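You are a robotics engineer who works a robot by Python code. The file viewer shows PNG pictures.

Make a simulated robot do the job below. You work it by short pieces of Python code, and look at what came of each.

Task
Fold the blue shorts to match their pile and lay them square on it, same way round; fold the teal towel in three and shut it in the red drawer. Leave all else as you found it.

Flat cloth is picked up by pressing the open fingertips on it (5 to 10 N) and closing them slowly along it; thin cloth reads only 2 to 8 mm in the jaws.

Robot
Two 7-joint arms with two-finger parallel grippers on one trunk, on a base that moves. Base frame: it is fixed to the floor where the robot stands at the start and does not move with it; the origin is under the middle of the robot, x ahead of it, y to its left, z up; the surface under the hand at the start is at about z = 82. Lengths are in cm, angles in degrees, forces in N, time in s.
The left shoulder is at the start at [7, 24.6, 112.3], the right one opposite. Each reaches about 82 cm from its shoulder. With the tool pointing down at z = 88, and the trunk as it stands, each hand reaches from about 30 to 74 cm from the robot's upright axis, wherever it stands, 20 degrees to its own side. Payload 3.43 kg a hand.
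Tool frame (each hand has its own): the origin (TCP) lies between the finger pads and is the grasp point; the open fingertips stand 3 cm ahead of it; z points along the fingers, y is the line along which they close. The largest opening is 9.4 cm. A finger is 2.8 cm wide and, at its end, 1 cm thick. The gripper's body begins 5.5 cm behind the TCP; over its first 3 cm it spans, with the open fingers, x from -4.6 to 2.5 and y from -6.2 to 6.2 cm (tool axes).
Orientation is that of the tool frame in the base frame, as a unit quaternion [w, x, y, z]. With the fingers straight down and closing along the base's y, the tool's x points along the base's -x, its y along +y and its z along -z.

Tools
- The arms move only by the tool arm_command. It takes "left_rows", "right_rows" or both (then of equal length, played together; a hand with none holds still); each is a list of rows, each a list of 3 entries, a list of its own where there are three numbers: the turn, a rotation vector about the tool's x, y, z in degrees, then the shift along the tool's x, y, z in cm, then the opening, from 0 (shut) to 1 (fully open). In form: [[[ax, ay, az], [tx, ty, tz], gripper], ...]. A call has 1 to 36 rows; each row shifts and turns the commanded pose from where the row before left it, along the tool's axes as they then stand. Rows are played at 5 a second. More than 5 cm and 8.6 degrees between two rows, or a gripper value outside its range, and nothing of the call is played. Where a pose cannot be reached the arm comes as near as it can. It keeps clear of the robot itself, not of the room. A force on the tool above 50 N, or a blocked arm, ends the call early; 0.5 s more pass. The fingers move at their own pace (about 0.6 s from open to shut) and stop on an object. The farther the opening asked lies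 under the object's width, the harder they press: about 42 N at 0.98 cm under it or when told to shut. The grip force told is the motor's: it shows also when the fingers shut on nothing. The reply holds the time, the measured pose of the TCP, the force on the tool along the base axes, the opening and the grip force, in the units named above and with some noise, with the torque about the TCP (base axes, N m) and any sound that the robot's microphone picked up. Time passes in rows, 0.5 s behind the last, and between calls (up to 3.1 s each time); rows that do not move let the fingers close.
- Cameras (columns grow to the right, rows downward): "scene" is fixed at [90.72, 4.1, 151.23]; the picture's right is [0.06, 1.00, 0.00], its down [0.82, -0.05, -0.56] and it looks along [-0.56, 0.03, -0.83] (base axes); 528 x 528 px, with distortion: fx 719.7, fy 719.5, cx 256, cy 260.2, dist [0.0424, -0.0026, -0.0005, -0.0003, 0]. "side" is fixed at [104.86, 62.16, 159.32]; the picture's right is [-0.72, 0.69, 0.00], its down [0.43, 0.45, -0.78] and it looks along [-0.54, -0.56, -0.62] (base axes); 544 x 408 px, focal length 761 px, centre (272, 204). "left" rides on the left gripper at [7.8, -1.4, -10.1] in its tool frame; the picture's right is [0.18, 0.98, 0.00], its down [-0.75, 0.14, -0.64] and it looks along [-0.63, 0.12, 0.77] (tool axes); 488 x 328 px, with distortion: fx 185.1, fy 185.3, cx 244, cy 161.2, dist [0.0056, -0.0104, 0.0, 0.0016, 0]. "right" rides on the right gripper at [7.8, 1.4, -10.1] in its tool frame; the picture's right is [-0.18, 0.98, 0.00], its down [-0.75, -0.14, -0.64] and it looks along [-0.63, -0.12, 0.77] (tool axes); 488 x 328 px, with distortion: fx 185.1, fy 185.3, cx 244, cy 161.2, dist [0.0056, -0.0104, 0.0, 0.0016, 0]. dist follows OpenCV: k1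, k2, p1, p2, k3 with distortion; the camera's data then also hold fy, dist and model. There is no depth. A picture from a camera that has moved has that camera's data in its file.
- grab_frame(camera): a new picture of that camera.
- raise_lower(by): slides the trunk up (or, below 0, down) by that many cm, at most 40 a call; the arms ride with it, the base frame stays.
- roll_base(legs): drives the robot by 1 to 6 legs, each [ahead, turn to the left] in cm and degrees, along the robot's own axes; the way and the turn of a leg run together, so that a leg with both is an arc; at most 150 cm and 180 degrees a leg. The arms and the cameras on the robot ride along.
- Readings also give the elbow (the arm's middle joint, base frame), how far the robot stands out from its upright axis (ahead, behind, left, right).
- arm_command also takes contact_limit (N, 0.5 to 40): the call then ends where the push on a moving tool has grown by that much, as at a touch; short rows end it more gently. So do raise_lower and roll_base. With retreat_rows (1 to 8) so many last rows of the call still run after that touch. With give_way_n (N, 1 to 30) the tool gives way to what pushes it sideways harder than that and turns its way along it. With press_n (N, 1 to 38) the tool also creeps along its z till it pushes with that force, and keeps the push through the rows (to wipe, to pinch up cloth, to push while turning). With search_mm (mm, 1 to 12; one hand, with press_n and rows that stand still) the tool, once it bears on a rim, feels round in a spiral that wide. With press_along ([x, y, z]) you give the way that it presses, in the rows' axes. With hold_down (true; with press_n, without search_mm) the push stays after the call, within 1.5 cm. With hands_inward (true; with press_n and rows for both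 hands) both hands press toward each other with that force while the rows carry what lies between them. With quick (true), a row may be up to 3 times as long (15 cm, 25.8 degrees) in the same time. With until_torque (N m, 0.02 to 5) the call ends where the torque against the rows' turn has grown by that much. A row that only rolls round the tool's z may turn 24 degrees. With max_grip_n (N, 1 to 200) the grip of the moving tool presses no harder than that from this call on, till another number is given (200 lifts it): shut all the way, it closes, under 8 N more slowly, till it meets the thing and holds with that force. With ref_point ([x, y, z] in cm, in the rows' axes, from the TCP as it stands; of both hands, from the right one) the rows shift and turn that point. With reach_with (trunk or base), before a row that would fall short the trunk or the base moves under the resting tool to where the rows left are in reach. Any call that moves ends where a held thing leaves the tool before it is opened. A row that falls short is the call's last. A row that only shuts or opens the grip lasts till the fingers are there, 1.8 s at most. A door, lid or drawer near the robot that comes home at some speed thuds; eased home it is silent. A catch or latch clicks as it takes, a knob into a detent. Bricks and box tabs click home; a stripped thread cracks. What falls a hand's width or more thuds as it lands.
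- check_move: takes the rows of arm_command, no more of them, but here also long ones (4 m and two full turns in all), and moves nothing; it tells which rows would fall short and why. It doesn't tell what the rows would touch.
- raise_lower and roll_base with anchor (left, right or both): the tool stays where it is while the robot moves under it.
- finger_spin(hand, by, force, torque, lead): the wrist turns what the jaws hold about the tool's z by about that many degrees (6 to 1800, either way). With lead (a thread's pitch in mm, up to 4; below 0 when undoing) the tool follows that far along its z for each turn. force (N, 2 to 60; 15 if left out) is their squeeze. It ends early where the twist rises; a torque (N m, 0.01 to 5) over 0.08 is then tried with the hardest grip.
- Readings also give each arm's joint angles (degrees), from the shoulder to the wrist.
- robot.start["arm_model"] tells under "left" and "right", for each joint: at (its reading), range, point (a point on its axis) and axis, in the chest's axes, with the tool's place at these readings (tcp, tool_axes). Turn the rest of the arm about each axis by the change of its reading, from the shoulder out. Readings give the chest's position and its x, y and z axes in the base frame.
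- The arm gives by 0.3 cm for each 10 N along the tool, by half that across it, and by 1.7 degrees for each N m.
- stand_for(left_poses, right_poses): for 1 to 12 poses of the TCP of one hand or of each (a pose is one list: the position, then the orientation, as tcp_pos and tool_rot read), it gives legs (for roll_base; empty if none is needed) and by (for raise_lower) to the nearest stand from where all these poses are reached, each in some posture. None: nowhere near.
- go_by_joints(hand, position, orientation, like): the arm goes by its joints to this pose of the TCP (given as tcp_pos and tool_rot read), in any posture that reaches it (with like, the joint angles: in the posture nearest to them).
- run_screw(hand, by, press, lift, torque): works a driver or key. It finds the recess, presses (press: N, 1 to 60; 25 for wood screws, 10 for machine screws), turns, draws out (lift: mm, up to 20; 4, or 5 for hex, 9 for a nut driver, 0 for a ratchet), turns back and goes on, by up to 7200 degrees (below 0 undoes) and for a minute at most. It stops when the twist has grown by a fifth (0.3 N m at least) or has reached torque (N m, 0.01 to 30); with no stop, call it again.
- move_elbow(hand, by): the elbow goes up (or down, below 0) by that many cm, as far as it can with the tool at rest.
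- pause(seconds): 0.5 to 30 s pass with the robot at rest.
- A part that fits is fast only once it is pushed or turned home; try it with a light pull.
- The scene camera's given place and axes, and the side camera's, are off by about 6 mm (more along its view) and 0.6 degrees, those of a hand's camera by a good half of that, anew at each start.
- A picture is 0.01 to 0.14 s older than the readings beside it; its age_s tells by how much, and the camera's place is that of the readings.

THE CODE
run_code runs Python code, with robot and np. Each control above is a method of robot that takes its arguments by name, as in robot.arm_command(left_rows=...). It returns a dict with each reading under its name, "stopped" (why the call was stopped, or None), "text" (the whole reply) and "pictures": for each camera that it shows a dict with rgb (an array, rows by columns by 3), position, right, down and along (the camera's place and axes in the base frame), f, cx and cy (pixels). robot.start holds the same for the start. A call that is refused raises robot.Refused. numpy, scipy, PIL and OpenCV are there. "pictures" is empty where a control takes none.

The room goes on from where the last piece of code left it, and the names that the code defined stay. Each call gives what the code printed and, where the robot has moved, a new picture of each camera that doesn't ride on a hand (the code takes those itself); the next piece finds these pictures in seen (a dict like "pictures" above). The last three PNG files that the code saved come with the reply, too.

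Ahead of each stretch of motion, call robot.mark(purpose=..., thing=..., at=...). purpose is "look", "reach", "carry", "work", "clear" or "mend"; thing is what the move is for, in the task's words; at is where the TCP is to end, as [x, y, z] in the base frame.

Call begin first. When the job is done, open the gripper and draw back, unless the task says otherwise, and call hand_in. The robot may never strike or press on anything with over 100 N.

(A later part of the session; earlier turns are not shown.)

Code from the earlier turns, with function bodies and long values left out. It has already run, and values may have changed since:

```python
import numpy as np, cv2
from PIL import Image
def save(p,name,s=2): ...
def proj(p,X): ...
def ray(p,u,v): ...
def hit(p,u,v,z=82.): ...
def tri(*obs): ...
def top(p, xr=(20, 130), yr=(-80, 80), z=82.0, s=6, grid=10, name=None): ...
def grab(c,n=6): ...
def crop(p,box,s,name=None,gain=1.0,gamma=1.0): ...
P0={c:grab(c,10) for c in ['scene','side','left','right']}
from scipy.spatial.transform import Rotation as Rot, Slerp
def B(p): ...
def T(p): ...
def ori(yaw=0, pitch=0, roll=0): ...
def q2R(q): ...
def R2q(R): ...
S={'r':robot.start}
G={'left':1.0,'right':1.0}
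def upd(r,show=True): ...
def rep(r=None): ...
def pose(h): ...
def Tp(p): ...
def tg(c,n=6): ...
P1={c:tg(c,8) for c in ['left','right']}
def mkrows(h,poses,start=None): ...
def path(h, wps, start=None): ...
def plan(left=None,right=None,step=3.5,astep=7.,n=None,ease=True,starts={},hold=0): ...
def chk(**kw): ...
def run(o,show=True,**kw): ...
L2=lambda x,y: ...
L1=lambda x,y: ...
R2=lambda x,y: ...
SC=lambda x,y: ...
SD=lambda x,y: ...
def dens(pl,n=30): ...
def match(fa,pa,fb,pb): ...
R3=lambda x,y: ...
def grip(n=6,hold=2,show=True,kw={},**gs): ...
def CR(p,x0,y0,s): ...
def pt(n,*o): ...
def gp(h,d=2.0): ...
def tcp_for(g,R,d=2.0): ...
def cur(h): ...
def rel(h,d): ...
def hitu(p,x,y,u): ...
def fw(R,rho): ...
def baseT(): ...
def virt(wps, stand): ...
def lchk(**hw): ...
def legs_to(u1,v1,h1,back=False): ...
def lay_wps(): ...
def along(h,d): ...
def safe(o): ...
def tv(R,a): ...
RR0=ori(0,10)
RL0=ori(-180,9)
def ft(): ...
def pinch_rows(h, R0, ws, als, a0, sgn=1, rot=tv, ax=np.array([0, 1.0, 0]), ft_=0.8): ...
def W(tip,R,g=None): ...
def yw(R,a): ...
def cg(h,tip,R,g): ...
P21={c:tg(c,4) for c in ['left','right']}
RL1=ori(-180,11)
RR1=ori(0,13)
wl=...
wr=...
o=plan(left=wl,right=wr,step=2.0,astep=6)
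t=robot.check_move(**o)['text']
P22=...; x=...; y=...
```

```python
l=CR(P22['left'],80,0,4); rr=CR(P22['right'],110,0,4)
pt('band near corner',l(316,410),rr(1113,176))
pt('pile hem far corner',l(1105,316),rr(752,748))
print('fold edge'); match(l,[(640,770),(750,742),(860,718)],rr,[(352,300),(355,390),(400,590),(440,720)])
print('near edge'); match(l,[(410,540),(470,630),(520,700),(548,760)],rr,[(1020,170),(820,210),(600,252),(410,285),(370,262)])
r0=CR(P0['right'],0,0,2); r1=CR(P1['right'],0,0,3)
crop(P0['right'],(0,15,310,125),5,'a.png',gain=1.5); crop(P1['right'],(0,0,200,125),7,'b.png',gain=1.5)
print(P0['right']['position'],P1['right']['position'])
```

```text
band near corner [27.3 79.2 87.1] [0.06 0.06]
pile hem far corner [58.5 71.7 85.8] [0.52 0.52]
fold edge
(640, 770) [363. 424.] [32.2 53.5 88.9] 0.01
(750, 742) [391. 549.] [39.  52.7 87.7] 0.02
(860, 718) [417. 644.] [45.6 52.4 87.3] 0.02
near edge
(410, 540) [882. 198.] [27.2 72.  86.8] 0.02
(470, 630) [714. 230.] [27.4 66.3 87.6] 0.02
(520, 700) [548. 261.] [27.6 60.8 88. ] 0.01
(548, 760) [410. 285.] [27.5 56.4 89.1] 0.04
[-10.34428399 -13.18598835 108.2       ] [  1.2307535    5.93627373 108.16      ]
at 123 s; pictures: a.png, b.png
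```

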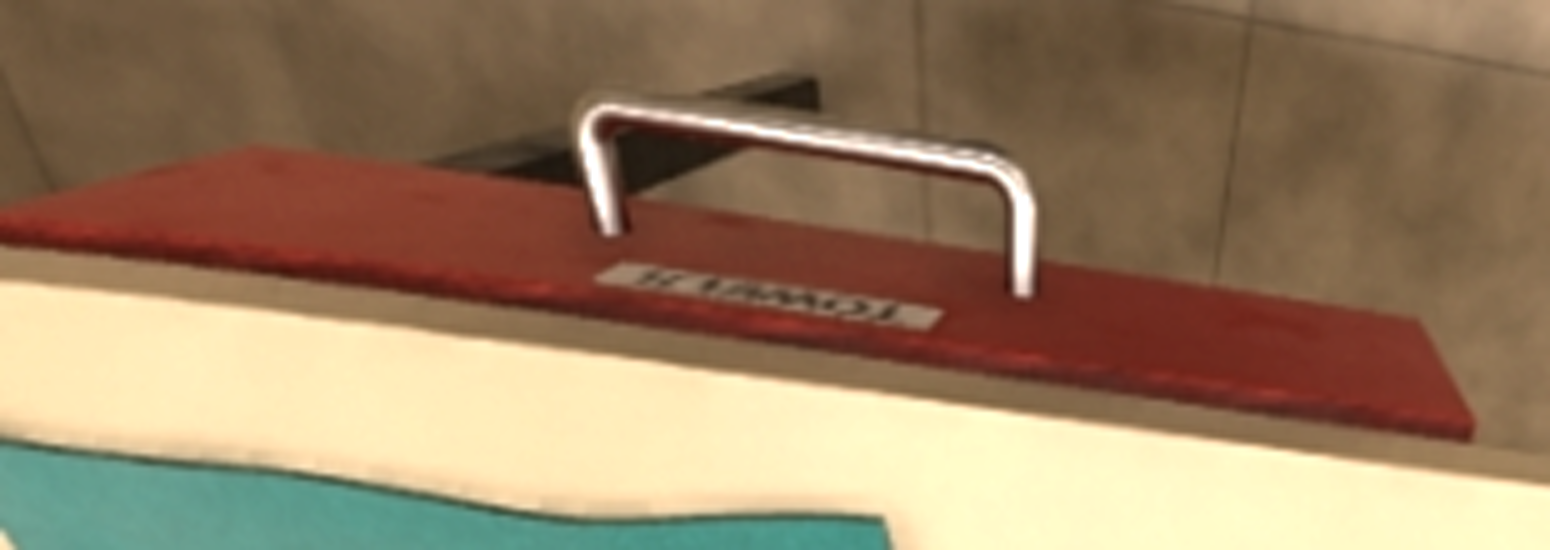

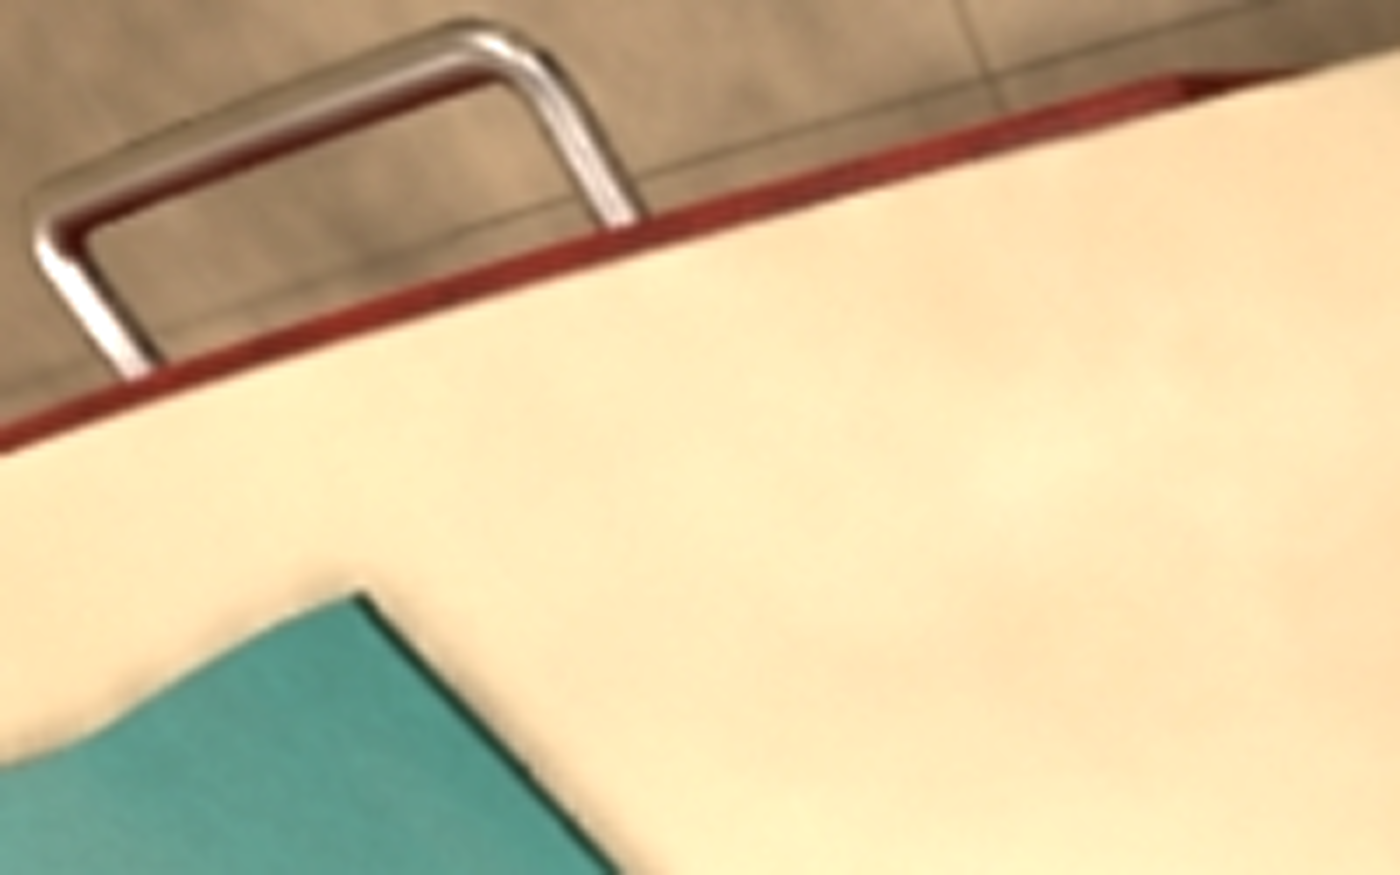

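```python
r0=CR(P0['right'],0,15,5); r1=CR(P1['right'],0,0,7)
pt('bar right end',r0(600,115),r1(52,235)); pt('bar left end',r0(1015,185),r1(500,55)); pt('front top left',r0(1472,425),r1(1178,75))
for xy in [(250,148),(1422,320),(610,235),(1022,295)]: print(xy,hitu(*r0(*xy),-1.0).round(1))
for z in (10,20,26): print('base?',B(hit(P0['right'],247,3,z)).round(1))
print('base rear',[B(hit(P0['scene'],*xy,25)).round(1) for xy in [(125,228),(160,197),(272,190),(325,228),(333,278)]])
def WB(x,y,z,yaw,g=None,pitch=0):
    u,v,h=baseT(); c,s=np.cos(np.radians(h)),np.sin(np.radians(h)); return ([u+c*x-s*y,v+s*x+c*y,z],ori(yaw+h,pitch),g)
robot.mark(purpose='work',thing='fold of the blue shorts, pressed flat',at=B([33,55.5,89.5]).tolist())
run(safe(plan(right=[([31,57,99],ori(55,0),.75),([33,55.6,93],ori(90,0),.55)],left=[WB(53,14,106,-120,.8),WB(47,20,105,-90,.64)])),show=False)
r=run(plan(right=[([33,55.6,88.8],ori(90,0))],step=.5,ease=False),contact_limit=7)
```

```text
bar right end [ -3.5 -32.5  72.8] [0.11 0.11]
bar left end [ -3.6 -19.1  73.3] [0.01 0.01]
front top left [-0.1 -3.5 78.8] [0.05 0.05]
(250, 148) [ -1.  -44.8  72.3]
(1422, 320) [-1.  -4.1 71.1]
(610, 235) [ -1.  -31.1  76.3]
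(1022, 295) [ -1.  -18.4  75.8]
base? [25.7 -7.9 10. ]
base? [25.8 -8.  20. ]
base? [25.8 -8.1 26. ]
base rear [array([ -5.4, -18.8,  25. ]), array([-13.7, -11.3,  25. ]), array([-14.2,  14.1,  25. ]), array([-2.7, 24.9, 25. ]), array([10.3, 25. , 25. ])]
t 128.7 stopped: stopped in row 9 (right hand): the force on the tool changed by as much as was asked; the commanded pose now lies on the row's line, as far along as the tool got
  left T [ 27.12  85.88 104.97] z [ 0. -0. -1.] y [ 0.92  0.4  -0.  ] F [ 0.2 -0.2 -0.6] w 6.06 gf 0.0 q [165.1, -10.2, 1.0, 106.7, 30.4, -68.8, -73.7] elb [ -0.  73. 139.]
  right T [32.93 55.61 89.4 ] z [ 0.   -0.01 -1.  ] y [-1. -0. -0.] F [-0.2 -0.6  3.7] w 5.14 gf 0.0 q [96.2, 41.4, 77.3, 119.9, -60.9, -96.6, 41.0] elb [ 37.  23. 114.]
  base [-7.8 48.6] 23.8 chest z 112.15
  > right joints allow a turn about the tool's z of: [210.0, -240.0]
  > stopped in row 9 (right hand): the force on the tool changed by as much as was asked; the commanded pose now lies on the row's line, as far along as the tool got
at 129 s; pictures: scene, side
```

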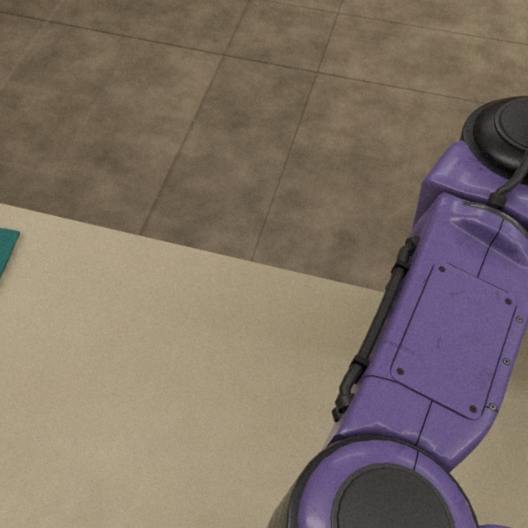

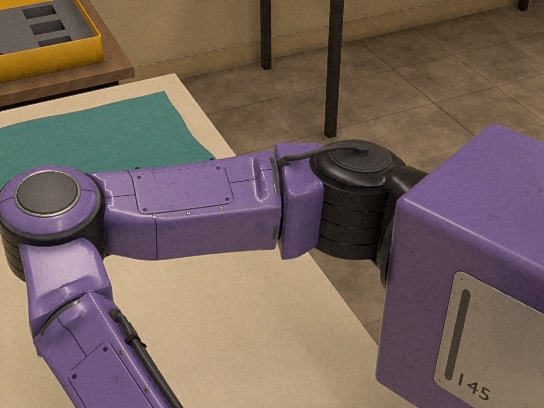

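```python
robot.mark(purpose='clear',thing='blue shorts',at=B(WB(45,-15,103,90)[0]).tolist())
run(safe(plan(right=[([33,55.6,94],ori(90,0),.55),WB(45,-15,103,90,.64)],left=[WB(46.5,17,104.5,-90,.64),WB(45,7,103,-90,.64)])))
P23={c:tg(c,6) for c in ['left','right']}
x=crop(P23['left'],(60,0,430,200),3.5,'b.png',gain=1.6,gamma=.85); y=crop(P23['right'],(60,0,430,200),3.5,'c.png',gain=1.6,gamma=.85)
a=top(P23['left'],(20,62),(42,86),z=87,s=16,grid=5); b=top(P23['right'],(20,62),(42,86),z=87,s=16,grid=5)
Image.fromarray(np.clip(np.hstack([a,b])*1.5,0,255).astype(np.uint8)).save('a.png')
```

```text
t 130.7 stopped: None
  left T [ 30.58  73.25 102.97] z [ 0. -0. -1.] y [ 0.91  0.41 -0.  ] F [-0.6  0.3  0.3] w 6.06 gf 0.0 q [161.2, -7.4, 23.9, 104.1, 16.6, -65.3, -46.4] elb [  1.  74. 138.]
  right T [ 39.54  53.06 102.87] z [-0.01  0.   -1.  ] y [-0.91 -0.41  0.01] F [-0.   0.4 -0.5] w 5.95 gf 0.0 q [106.9, 46.8, 86.9, 110.3, -36.8, -116.2, 12.4] elb [ 35.  20. 118.]
  base [-7.8 48.6] 23.8 chest z 112.18
  > left joints allow a turn about the tool's z of: [230.0, -50.0]
  > right joints allow a turn about the tool's z of: [240.0, -220.0]
at 131 s; pictures: scene, side, b.png, c.png, a.png
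```

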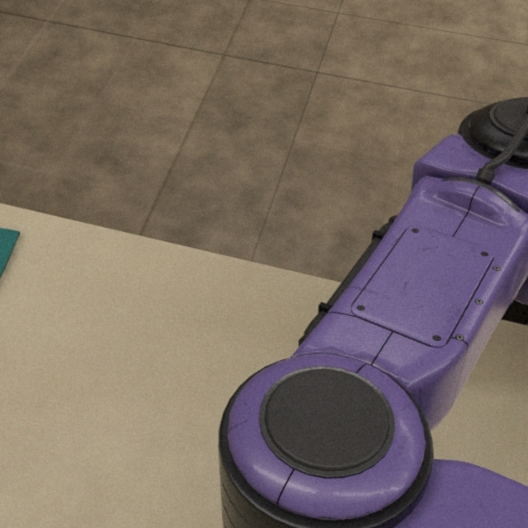

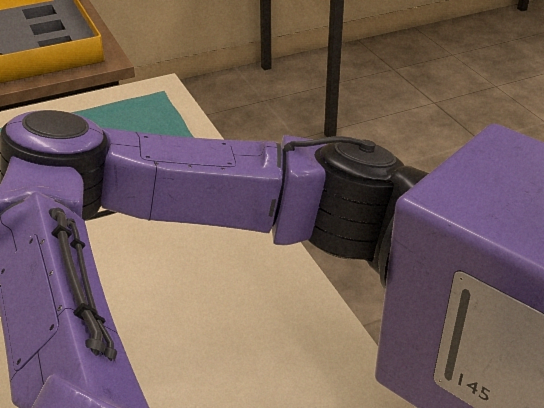

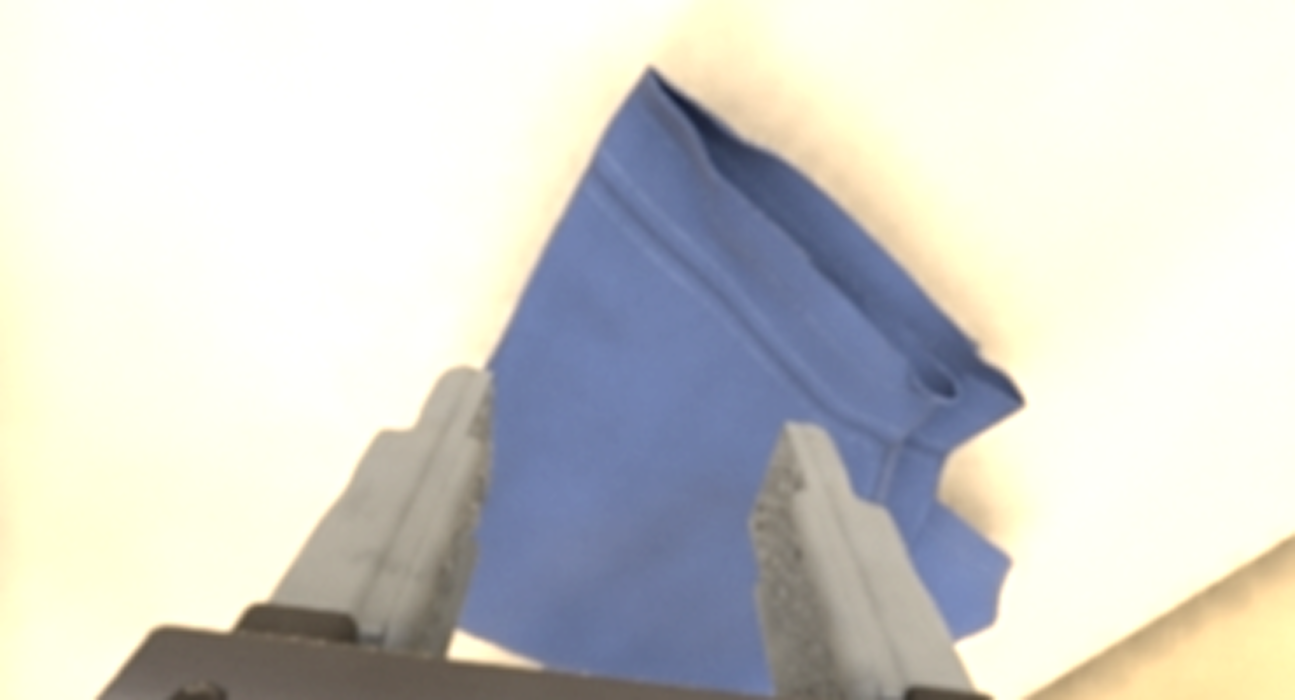

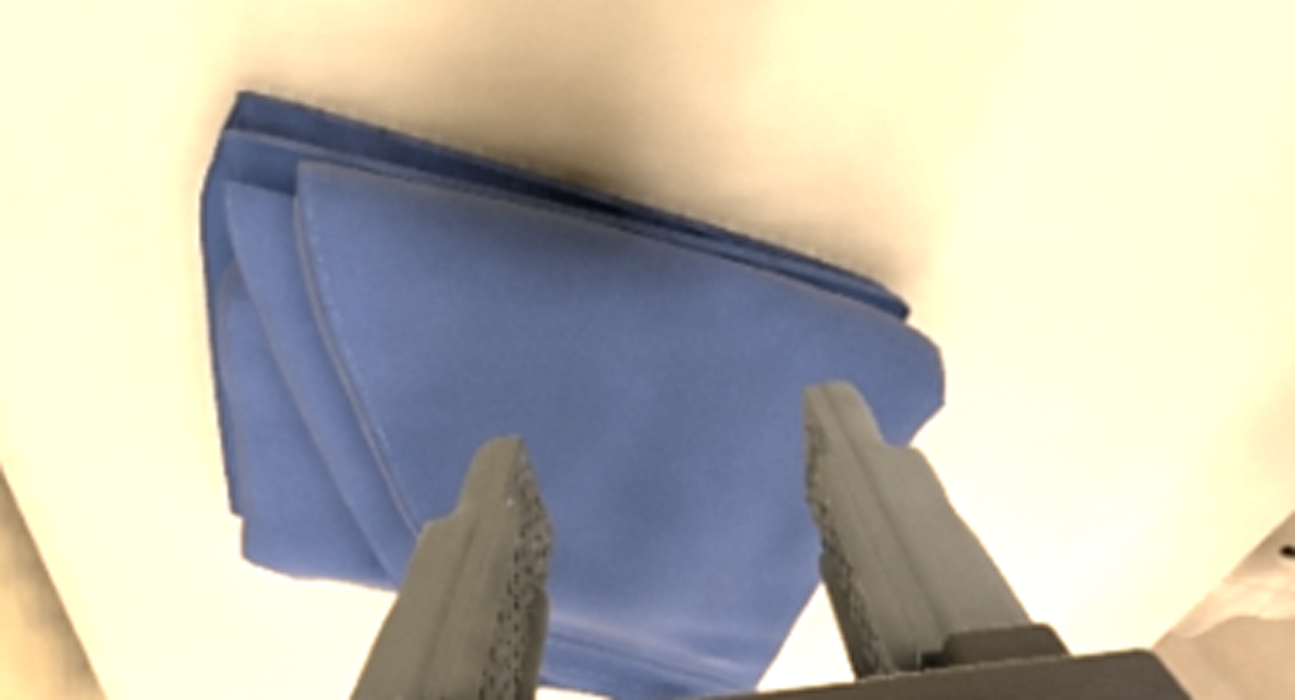

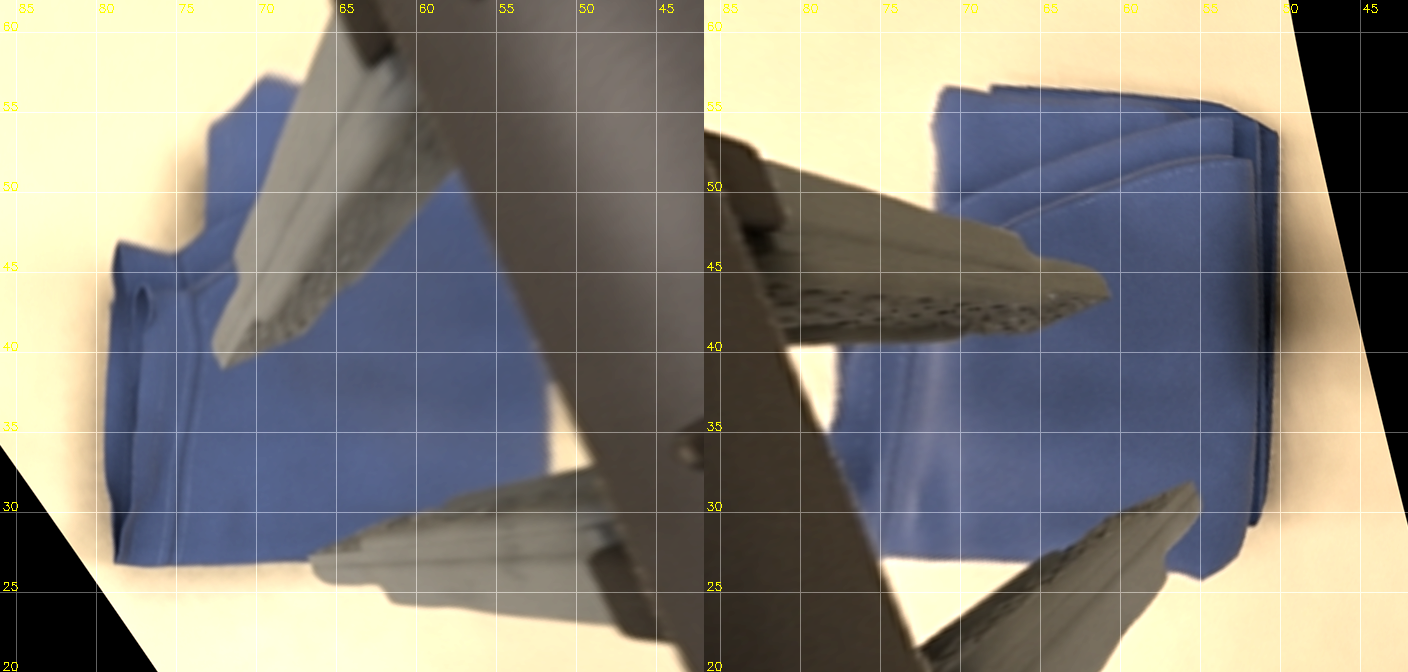

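```python
from scipy.optimize import fsolve
def fwd(st,legs):
    u,v,h=st; h=np.radians(h)
    for d,a in legs:
        a=np.radians(a)
        if abs(a)<1e-9: u+=d*np.cos(h); v+=d*np.sin(h)
        else: u+=d/a*(np.sin(h+a)-np.sin(h)); v+=-d/a*(np.cos(h+a)-np.cos(h))
        h+=a
    return np.array([u,v,np.degrees(h)])
st=baseT()
f=lambda x:fwd(st,[[-20,x[0]],[x[1],0]])[:2]-[-38,-31]
x=fsolve(f,[50,-70]); legs=[[-20,float(x[0])],[float(x[1]),0],[0,float(-(st[2]+x[0]))]]; print(legs,fwd(st,legs))
robot.mark(purpose='reach',thing='teal towel',at=B([7,-24,103]).tolist())
r=upd(robot.roll_base(legs=legs))
P24={c:tg(c,6) for c in ['left','right','side']}
Image.fromarray(np.hstack([top(P24[c],(-10,70),(-62,-8),z=82.4,s=9,grid=5) for c in P24])).save('a.png')
save(P24['left'],'l.png');save(P24['right'],'r.png')
```

```text
[[-20, 51.00615433838285], [-67.26280051317747, 0], [0, -74.84615433838285]] [-38. -31.   0.]
t 140.1 stopped: None
  left T [  7.87 -24.88 102.97] z [ 0. -0. -1.] y [1.   0.03 0.  ] F [-0.3 -0.   0. ] w 6.06 gf 0.1 q [161.3, -7.4, 24.0, 104.2, 16.6, -65.3, -46.3] elb [-19. -13. 138.]
  right T [  8.58 -46.93 102.77] z [-0.  0. -1.] y [-1.   -0.03  0.  ] F [ 0.1 -0.2 -0.2] w 5.95 gf 0.0 q [107.0, 46.8, 86.7, 110.4, -37.0, -115.9, 12.4] elb [ -8. -76. 118.]
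  base [-37.3 -33.1] 1.4 chest z 112.18
at 140 s; pictures: scene, side, a.png, l.png, r.png
```

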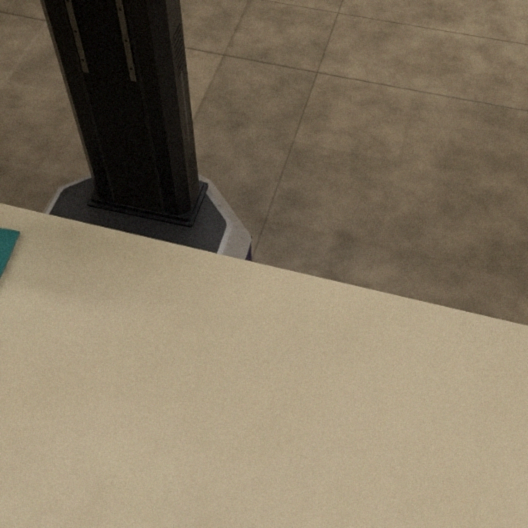

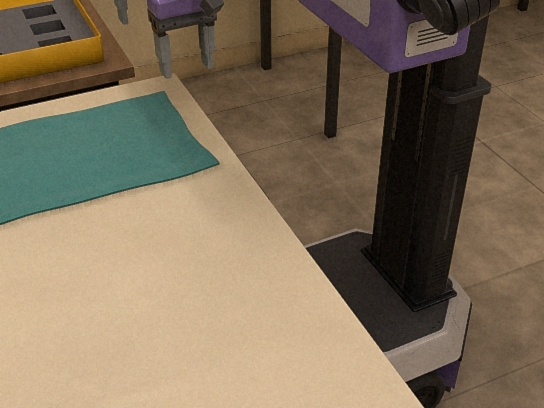

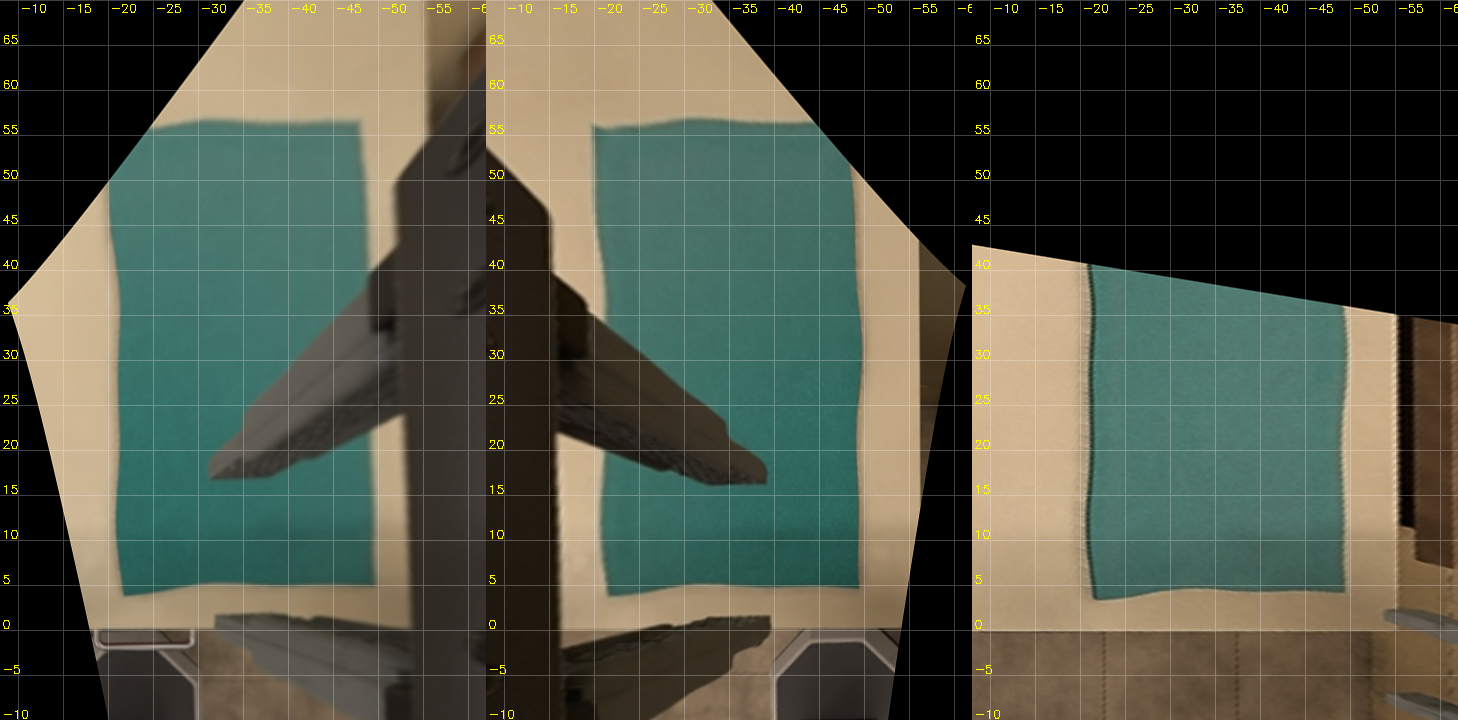

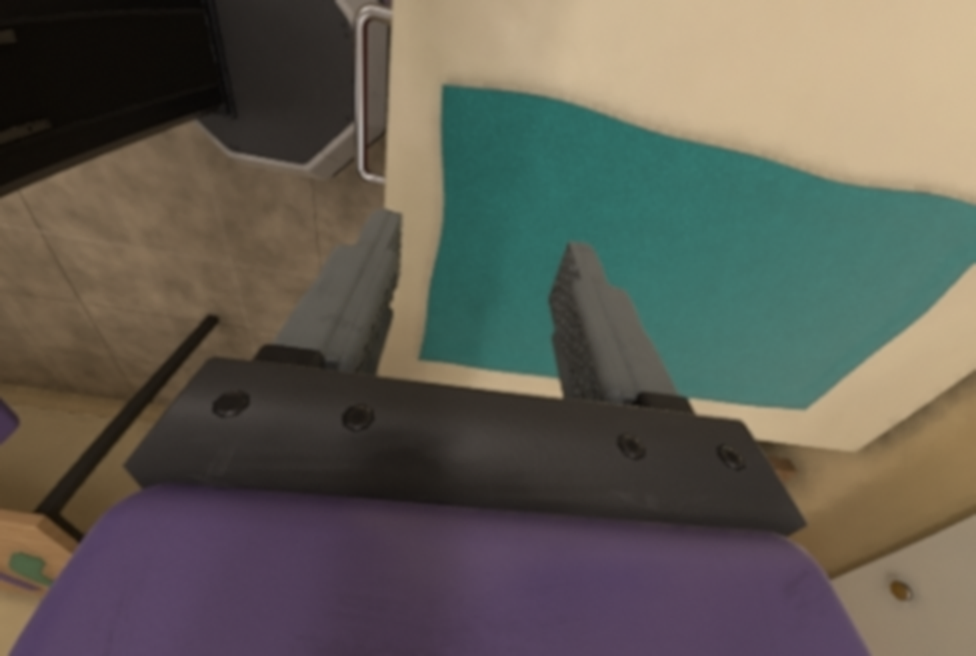

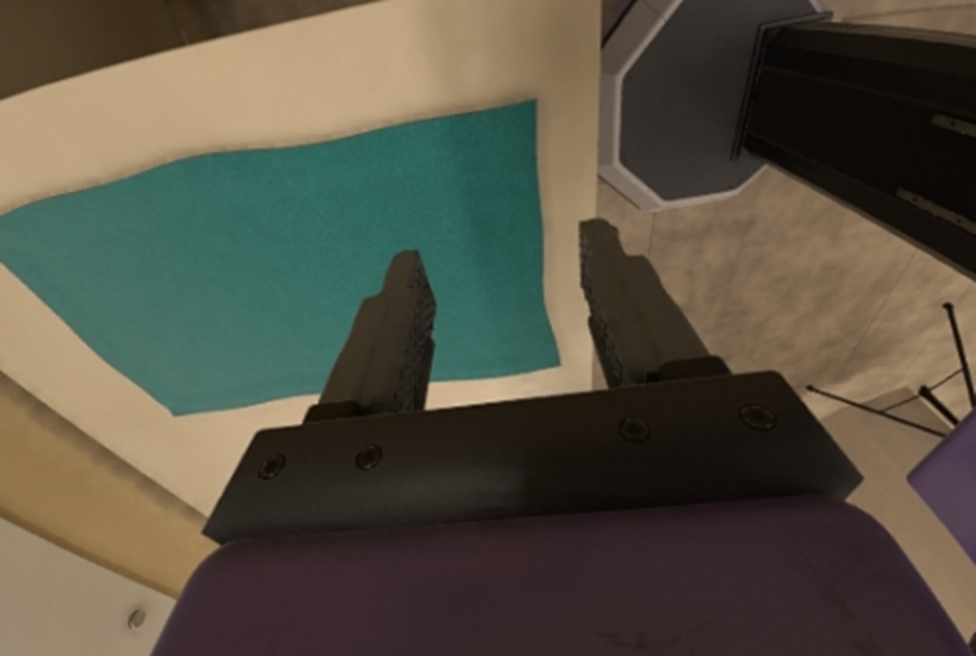

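```python
TL=ori(-90,0); TR=ori(90,0); g1=5.3/9.4
fl=[W([6.2,-25,82.4],fw(TL,4)),W([8,-25,82.4],fw(TL,9)),W([3,-25,88],fw(TL,5)),W([-6,-25,91],fw(TL,0)),W([5,-25,97],fw(TL,0)),W([17,-24.5,85],fw(TL,-22)),W([24,-24.5,86],fw(TL,0))]
fr=[([w[0][0]+.5,w[0][1]-21,w[0][2]],fw(TR,a)) for w,a in zip(fl,[4,9,5,0,0,-22,0])]
print(lchk(left=fl,right=fr))
robot.mark(purpose='reach',thing='near corners of the teal towel',at=B([6,-25,85.3]).tolist())
wl=[W([6.2,-25,84.2],fw(TL,3.5),g1)]; wr=[W([6.85,-46,84.2],fw(TR,3.5),g1)]
run(safe(plan(left=wl,right=wr)),show=False)
f0={h:np.array(S['r'][h+'_ft_force']) for h in G}; t0={h:np.array(S['r'][h+'_torque']) for h in G}
r=run(plan(left=[W([6.2,-25,81.9],fw(TL,3.5))],right=[W([6.85,-46,81.9],fw(TR,3.5))],step=.4,ease=False),contact_limit=5); ft()
def hv(name='b.png',box=(110,0,380,200),s=3):
    Q={c:tg(c,4) for c in ['left','right']}
    Image.fromarray(np.hstack([crop(Q[c],box,s,gain=1.4,gamma=.9) for c in Q])).save(name); return Q
P25=hv()
```

```text
every row is in reach
t 144.0 stopped: stopped in row 6 (left hand): the force on the tool changed by as much as was asked; the commanded pose now lies on the row's line, as far along as the tool got
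  left T [  5.99 -25.05  85.25] z [ 0.06  0.   -1.  ] y [ 1.   -0.    0.06] F [-0.2  0.5  1.6] w 5.47 gf 0.2 q [142.1, -15.5, 21.6, 111.5, -0.2, -29.0, -51.2] elb [-11. -17. 132.]
  right T [  6.67 -46.02  85.25] z [ 0.06 -0.   -1.  ] y [-1.   -0.01 -0.06] F [0.1 0.3 0.9] w 5.36 gf 0.3 q [86.6, 47.7, 80.0, 117.5, -73.1, -94.6, 11.2] elb [ -7. -76. 110.]
  base [-37.3 -33.1] 1.5 chest z 112.22
  > left joints allow a turn about the tool's z of: [180.0, 0.0]
  > right joints allow a turn about the tool's z of: [240.0, -190.0]
  > stopped in row 6 (left hand): the force on the tool changed by as much as was asked; the commanded pose now lies on the row's line, as far along as the tool got
left dF [0.1 0.4 1.3] dM [-0.021 -0.124  0.   ] tip [  6.17 -25.05  82.26]
right dF [0.3 0.4 1.4] dM [-0.041 -0.035  0.01 ] tip [  6.86 -46.03  82.26]
at 144 s; pictures: scene, side, b.png
```

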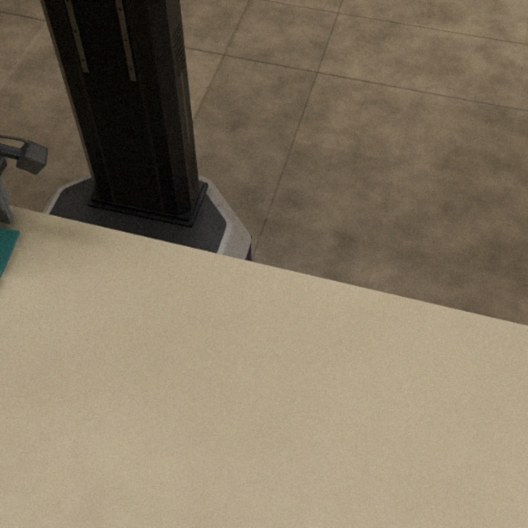

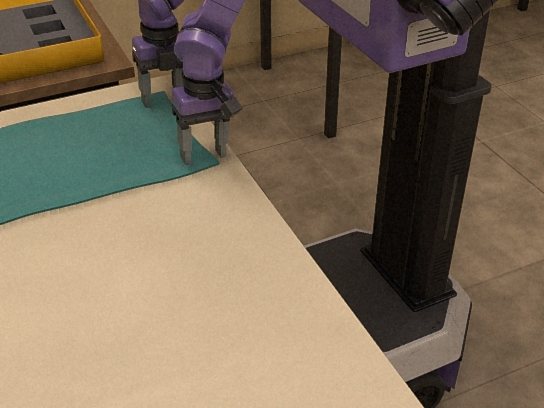

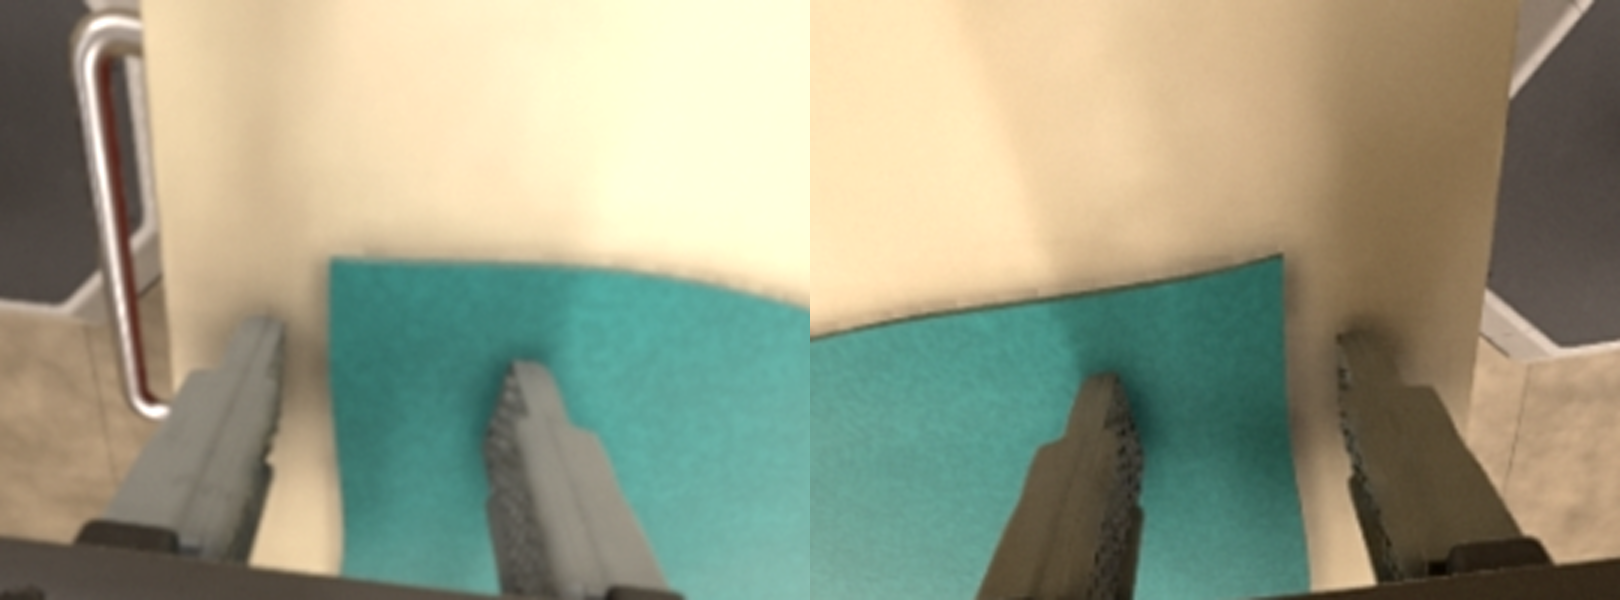

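```python
robot.mark(purpose='work',thing='near edge of the teal towel, pinched up',at=B([8,-25,85.2]).tolist())
U=np.array([1.,0,0])
ws=[(5.3,5.3)]*3+[(4.7,4.7),(4,4),(3.3,3.3),(2.6,2.6),(2,1.9),(1.3,1.1),(.9,0),(.9,0),(.9,0)]
als=[3.5]*3+[3.7,4.2,5,6,7,8,8,8,8]
o={'left_rows':pinch_rows('left',TL,ws,als,3.5,1,fw,U),'right_rows':pinch_rows('right',TR,ws,als,3.5,1,fw,U)}
r=run(safe(o),press_n=7); ft()
P26=hv()
```

```text
t 146.6 stopped: stopped in row 11 (right hand): the arm was blocked; the commanded pose is now the measured one
  left T [  7.74 -25.03  85.26] z [ 0.14  0.   -0.99] y [0.99 0.   0.14] F [-1.6 -0.5  3.4] w 0.62 gf 16.5 q [142.4, -17.7, 20.4, 110.8, -1.8, -24.3, -51.1] elb [-12. -18. 132.]
  right T [  8.36 -45.99  85.36] z [ 0.14 -0.   -0.99] y [-0.99  0.01 -0.14] F [-1.4 -0.4  3.8] w 0.48 gf 42.0 q [86.9, 47.2, 79.7, 116.6, -77.5, -92.6, 11.2] elb [ -7. -76. 110.]
  base [-37.3 -33.1] 1.5 chest z 112.22
  > left joints allow a turn about the tool's z of: [180.0, 0.0]
  > right joints allow a turn about the tool's z of: [160.0, -180.0]
  > the left upper arm leant on something, up to 71 N
  > hardest press of base, trunk or arm so far: 69 N
  > stops so far: 1
  > stopped in row 11 (right hand): the arm was blocked; the commanded pose is now the measured one
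left dF [-1.4 -0.5  3.1] dM [-0.031 -0.095 -0.02 ] tip [  8.17 -25.03  82.29]
right dF [-1.2 -0.2  4.3] dM [ 0.008 -0.114 -0.01 ] tip [  8.77 -45.99  82.39]
at 147 s; hardest press of base, trunk or arm so far: 69 N; pictures: scene, side, b.png
```

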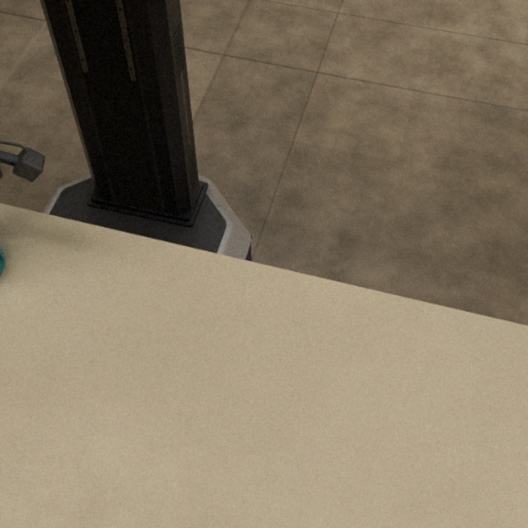

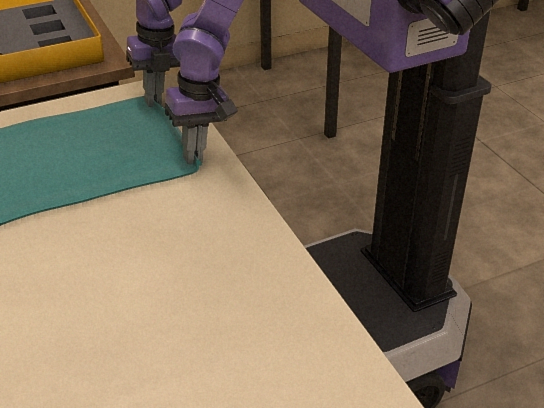

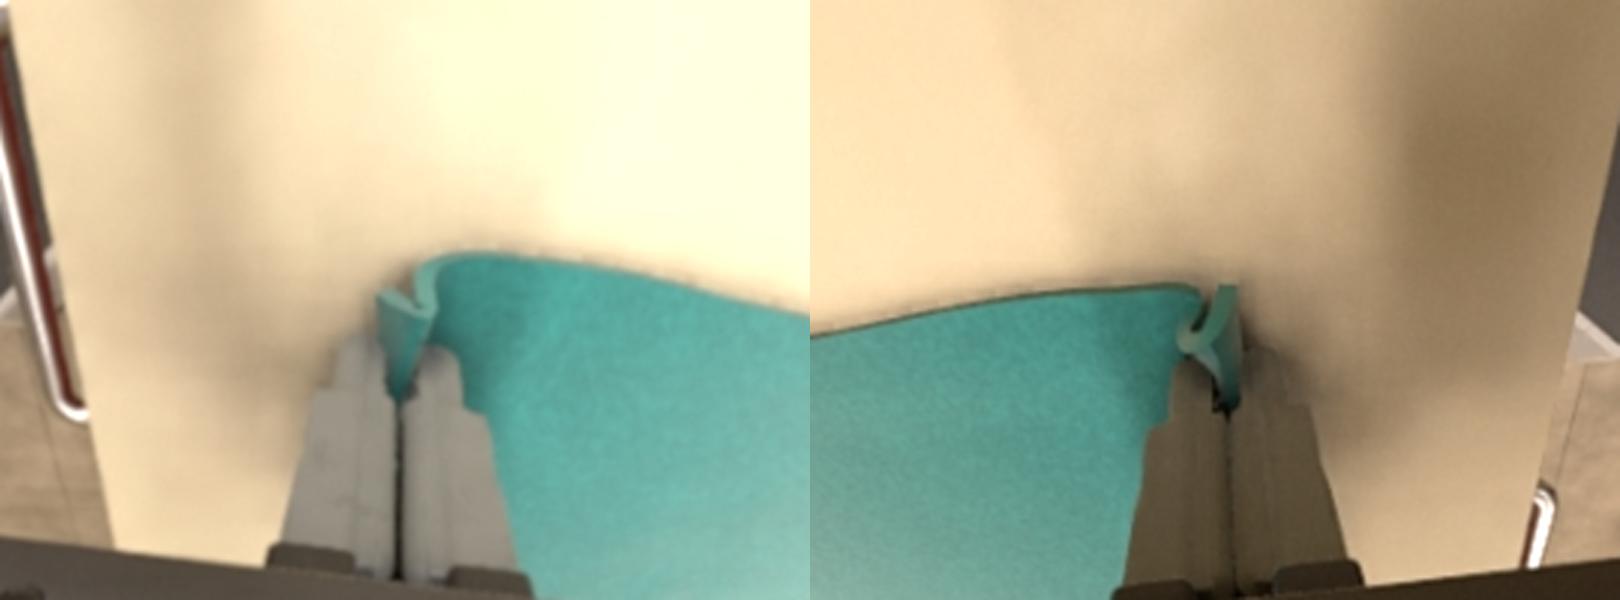

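```python
AM=robot.start['arm_model']
def FK(h,q):
    m=AM[h]; R=np.eye(3); t=np.zeros(3); pts=[]
    for i in range(7):
        p=np.array(m['point'][i]); a=np.array(m['axis'][i]); pts.append(R@p+t)
        Ri=Rot.from_rotvec(a/np.linalg.norm(a)*np.radians(q[i]-m['at'][i])).as_matrix()
        t=R@(p-Ri@p)+t; R=R@Ri
    return R@np.array(m['tcp'])+t,R@np.array(m['tool_axes']).T,np.array(pts)
from scipy.optimize import least_squares
def IK(h,p,R,q0,j,val):
    def f(q):
        a,b,_=FK(h,q); return np.r_[a-p,30*Rot.from_matrix(R.T@b).as_rotvec(),(q[j]-val)*.5]
    s=least_squares(f,q0); return s.x,s.cost
q=np.array(S['r']['left_joint angles']); p,R,pts=FK('left',q); print(p.round(1),pts.round(1))
qq=q.copy()
for j2 in [-22,-17.7,-14,-10,-5,0,5,10,20,30,40]:
    qq,c=IK('left',p,R,qq,1,j2); print(j2,qq.round(0),FK('left',qq)[2][3].round(1),round(c,3))
print(S['r']['text'])
```

```text
[ 45.2   6.9 -27. ] [[  7.   17.7   0. ]
 [  7.   24.6   0. ]
 [ 12.   22.    6.6]
 [ 25.8  14.8  19.9]
 [ 32.7  11.5  11.9]
 [ 42.4   6.9  -8.1]
 [ 43.2   6.9 -13.6]]
-22 [144. -22.  18. 111.  12. -24. -62.] [24.8 12.9 19.8] 0.0
-17.7 [142. -18.  20. 111.  -2. -24. -51.] [25.8 14.8 19.9] 0.0
-14 [141. -14.  22. 111. -13. -25. -42.] [26.7 16.5 19.9] 0.0
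-10 [139. -10.  24. 111. -24. -27. -32.] [27.5 18.4 19.6] 0.0
-5 [137.  -5.  27. 111. -36. -31. -22.] [28.6 20.8 19.1] 0.0
0 [134.  -0.  30. 111. -45. -35. -14.] [29.6 23.1 18.3] 0.0
5 [131.   5.  34. 111. -52. -40.  -7.] [30.5 25.5 17.1] 0.0
10 [127.  10.  38. 111. -58. -46.  -2.] [31.3 27.9 15.6] 0.0
20 [118.  20.  48. 111. -67. -60.   6.] [32.6 32.5 11.3] 0.0
30 [101.  30.  65. 111. -74. -79.  13.] [33.1 36.8  4. ] 0.0
40 [  77.   38.   90.  113.  -80. -100.   16.] [31.  40.  -5.6] 1.486
time_s: 146.6
left_tcp_pos: [39.75, -26.19, 85.26]
left_tool_rot: [0.058, 0.811, 0.581, 0.042]
left_ft_force: [-1.7, 0.1, 3.4]
left_torque: [-0.08, -0.09, -0.01]
left_grip_width: 0.62
left_grip_force: 16.5
left_joint angles: [142.4, -17.7, 20.4, 110.8, -1.8, -24.3, -51.1]
left_elbow: [23.8, -12.8, 132.1]
right_tcp_pos: [33.5, -46.2, 85.36]
right_tool_rot: [0.039, -0.577, 0.814, -0.056]
right_ft_force: [-1.4, 0.1, 3.8]
right_torque: [-0.05, -0.13, -0.01]
right_grip_width: 0.48
right_grip_force: 42.0
right_joint angles: [86.9, 47.2, 79.7, 116.6, -77.5, -92.6, 11.2]
right_elbow: [9.0, -69.7, 110.5]
left joints allow a turn about the tool's z of: [180.0, 0.0]
right joints allow a turn about the tool's z of: [160.0, -180.0]
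the left upper arm leant on something, up to 71 N
trunk travel left (down, up): [-70.2, 13.8]
robot x, y, heading: [-5.4, -19.09, -17.5]
stands out: [49.0, 27.0, 32.0, 51.0]
chest position: [-5.38, -19.21, 112.22]
chest axes: [[0.9541, -0.2994, 0.0009], [0.2994, 0.9541, 0.0], [-0.0009, 0.0003, 1.0]]
hardest press of base, trunk or arm so far: 69 N
stops so far: 1
stopped in row 11 (right hand): the arm was blocked; the commanded pose is now the measured one
at 147 s; hardest press of base, trunk or arm so far: 69 N; pictures: none, as the robot has not moved
```

```python
G['left']=G['right']=0.
o=plan(left=[W([8,-24.8,88.5],fw(TL,4))],right=[W([8.6,-45.8,88.5],fw(TR,4))],step=1.5)
t=robot.check_move(**o)['text']; print(t)
if 'every row' in t:
    robot.mark(purpose='work',thing='teal towel, first third',at=B([8,-24.8,91.5]).tolist())
    r=run(o)
```

```text
every row is in reach
t 148.5 stopped: None
  left T [  7.9  -24.82  91.37] z [ 0.07 -0.   -1.  ] y [ 1.   -0.    0.07] F [-0.2 -0.2 -0.9] w 0.43 gf 42.2 q [148.1, -9.1, 24.1, 109.8, -1.8, -40.0, -46.6] elb [-13. -14. 135.]
  right T [  8.49 -45.75  91.26] z [ 0.06 -0.   -1.  ] y [-1.    0.   -0.06] F [ 0.  -0.1 -0.7] w 0.43 gf 41.9 q [94.8, 46.6, 81.4, 115.3, -61.9, -99.8, 11.3] elb [ -7. -76. 114.]
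  base [-37.3 -33.1] 1.5 chest z 112.27
  > left joints allow a turn about the tool's z of: [180.0, -30.0]
  > right joints allow a turn about the tool's z of: [240.0, -190.0]
  > the left upper arm leant on something, up to 47 N
  > hardest press of base, trunk or arm so far: 69 N
  > stops so far: 1
at 149 s; hardest press of base, trunk or arm so far: 69 N; pictures: scene, side
```

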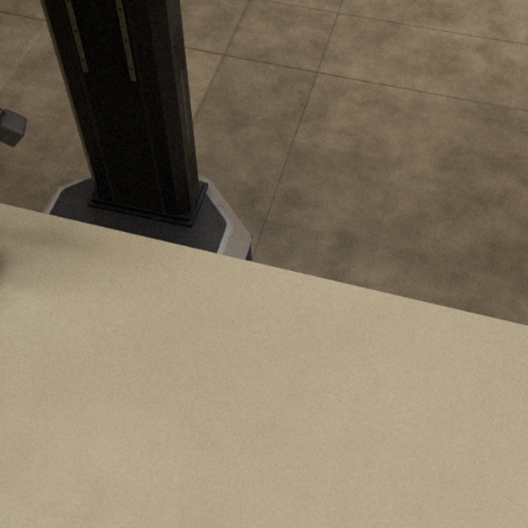

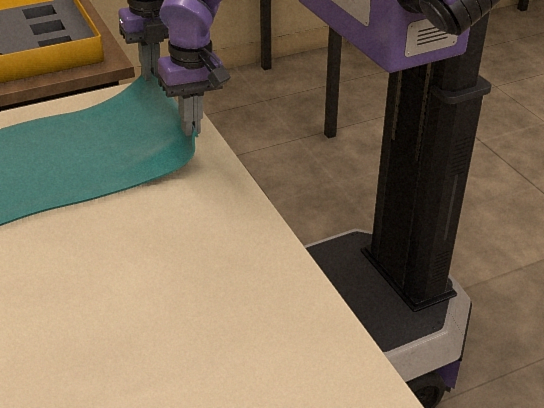

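```python
q=np.array(S['r']['left_joint angles']); p,R,pts=FK('left',q); qq=q.copy(); zs=[]
for j2 in [-12,-9.1,-6]:
    qq,c=IK('left',p,R,qq,1,j2); zs.append(FK('left',qq)[2][3][2]); print(j2,FK('left',qq)[2][3].round(2))
if zs[2]<zs[1]<zs[0]:
    robot.mark(purpose='mend',thing='left elbow, away from the chest',at=S['r']['left_tcp_pos'])
    r=upd(robot.move_elbow(hand='left',by=-12))
```

```text
-12 [23.65 17.51 22.78]
-9.1 [24.29 18.86 22.68]
-6 [24.97 20.32 22.48]
t 150.2 stopped: None
  left T [  7.88 -24.82  91.41] z [ 0.07 -0.   -1.  ] y [ 1.   -0.    0.07] F [-0.  -0.5 -0.4] w 0.43 gf 41.7 q [117.8, 27.0, 57.8, 109.9, -54.3, -75.5, 3.1] elb [ -7.   3. 123.]
  right T [  8.51 -45.83  91.26] z [ 0.06 -0.   -1.  ] y [-1.    0.   -0.06] F [-0.   0.4 -0.7] w 0.43 gf 41.7 q [94.9, 46.7, 81.5, 115.2, -61.9, -99.8, 11.2] elb [ -7. -76. 114.]
  base [-37.3 -33.1] 1.5 chest z 112.23
  > hardest press of base, trunk or arm so far: 69 N
  > stops so far: 1
at 150 s; hardest press of base, trunk or arm so far: 69 N; pictures: scene, side
```

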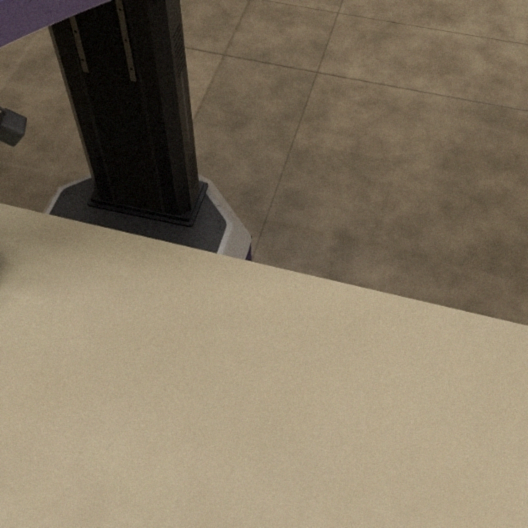

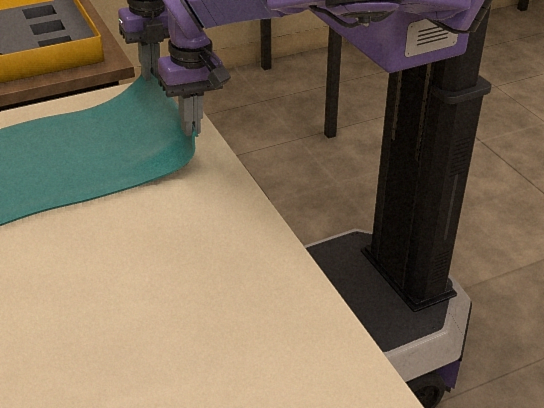

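```python
robot.mark(purpose='work',thing='teal towel, first third',at=B([-5,-23.8,94]).tolist())
r=run(safe(plan(left=[W([2,-24.2,89.5],fw(TL,4)),W([-5.3,-23.8,91],fw(TL,4))],right=[W([2.6,-45.2,89.5],fw(TR,4)),W([-4.7,-44.8,91],fw(TR,4))],step=2,hold=1)))
P27={c:tg(c,4) for c in ['left','right','side']}
Image.fromarray(np.hstack([top(P27[c],(-10,60),(-62,-8),z=82.4,s=9,grid=5) for c in P27])).save('a.png')
```

```text
t 152.5 stopped: None
  left T [ -5.53 -23.81  93.98] z [ 0.06  0.   -1.  ] y [ 1.   -0.    0.06] F [ 0.3 -0.6 -0.9] w 0.43 gf 41.6 q [130.3, 33.6, 58.2, 137.1, -54.1, -73.7, 20.2] elb [-11.   6. 128.]
  right T [ -4.89 -44.86  93.98] z [ 0.07 -0.   -1.  ] y [-1.   -0.01 -0.07] F [ 0.3  0.6 -0.3] w 0.43 gf 41.6 q [101.9, 52.4, 80.8, 141.5, -57.5, -102.0, 31.7] elb [ -9. -78. 116.]
  base [-37.3 -33.1] 1.5 chest z 112.21
  > left joints allow a turn about the tool's z of: [240.0, -210.0]
  > right joints allow a turn about the tool's z of: [210.0, -240.0]
  > hardest press of base, trunk or arm so far: 69 N
  > stops so far: 1
at 153 s; hardest press of base, trunk or arm so far: 69 N; pictures: scene, side, a.png
```

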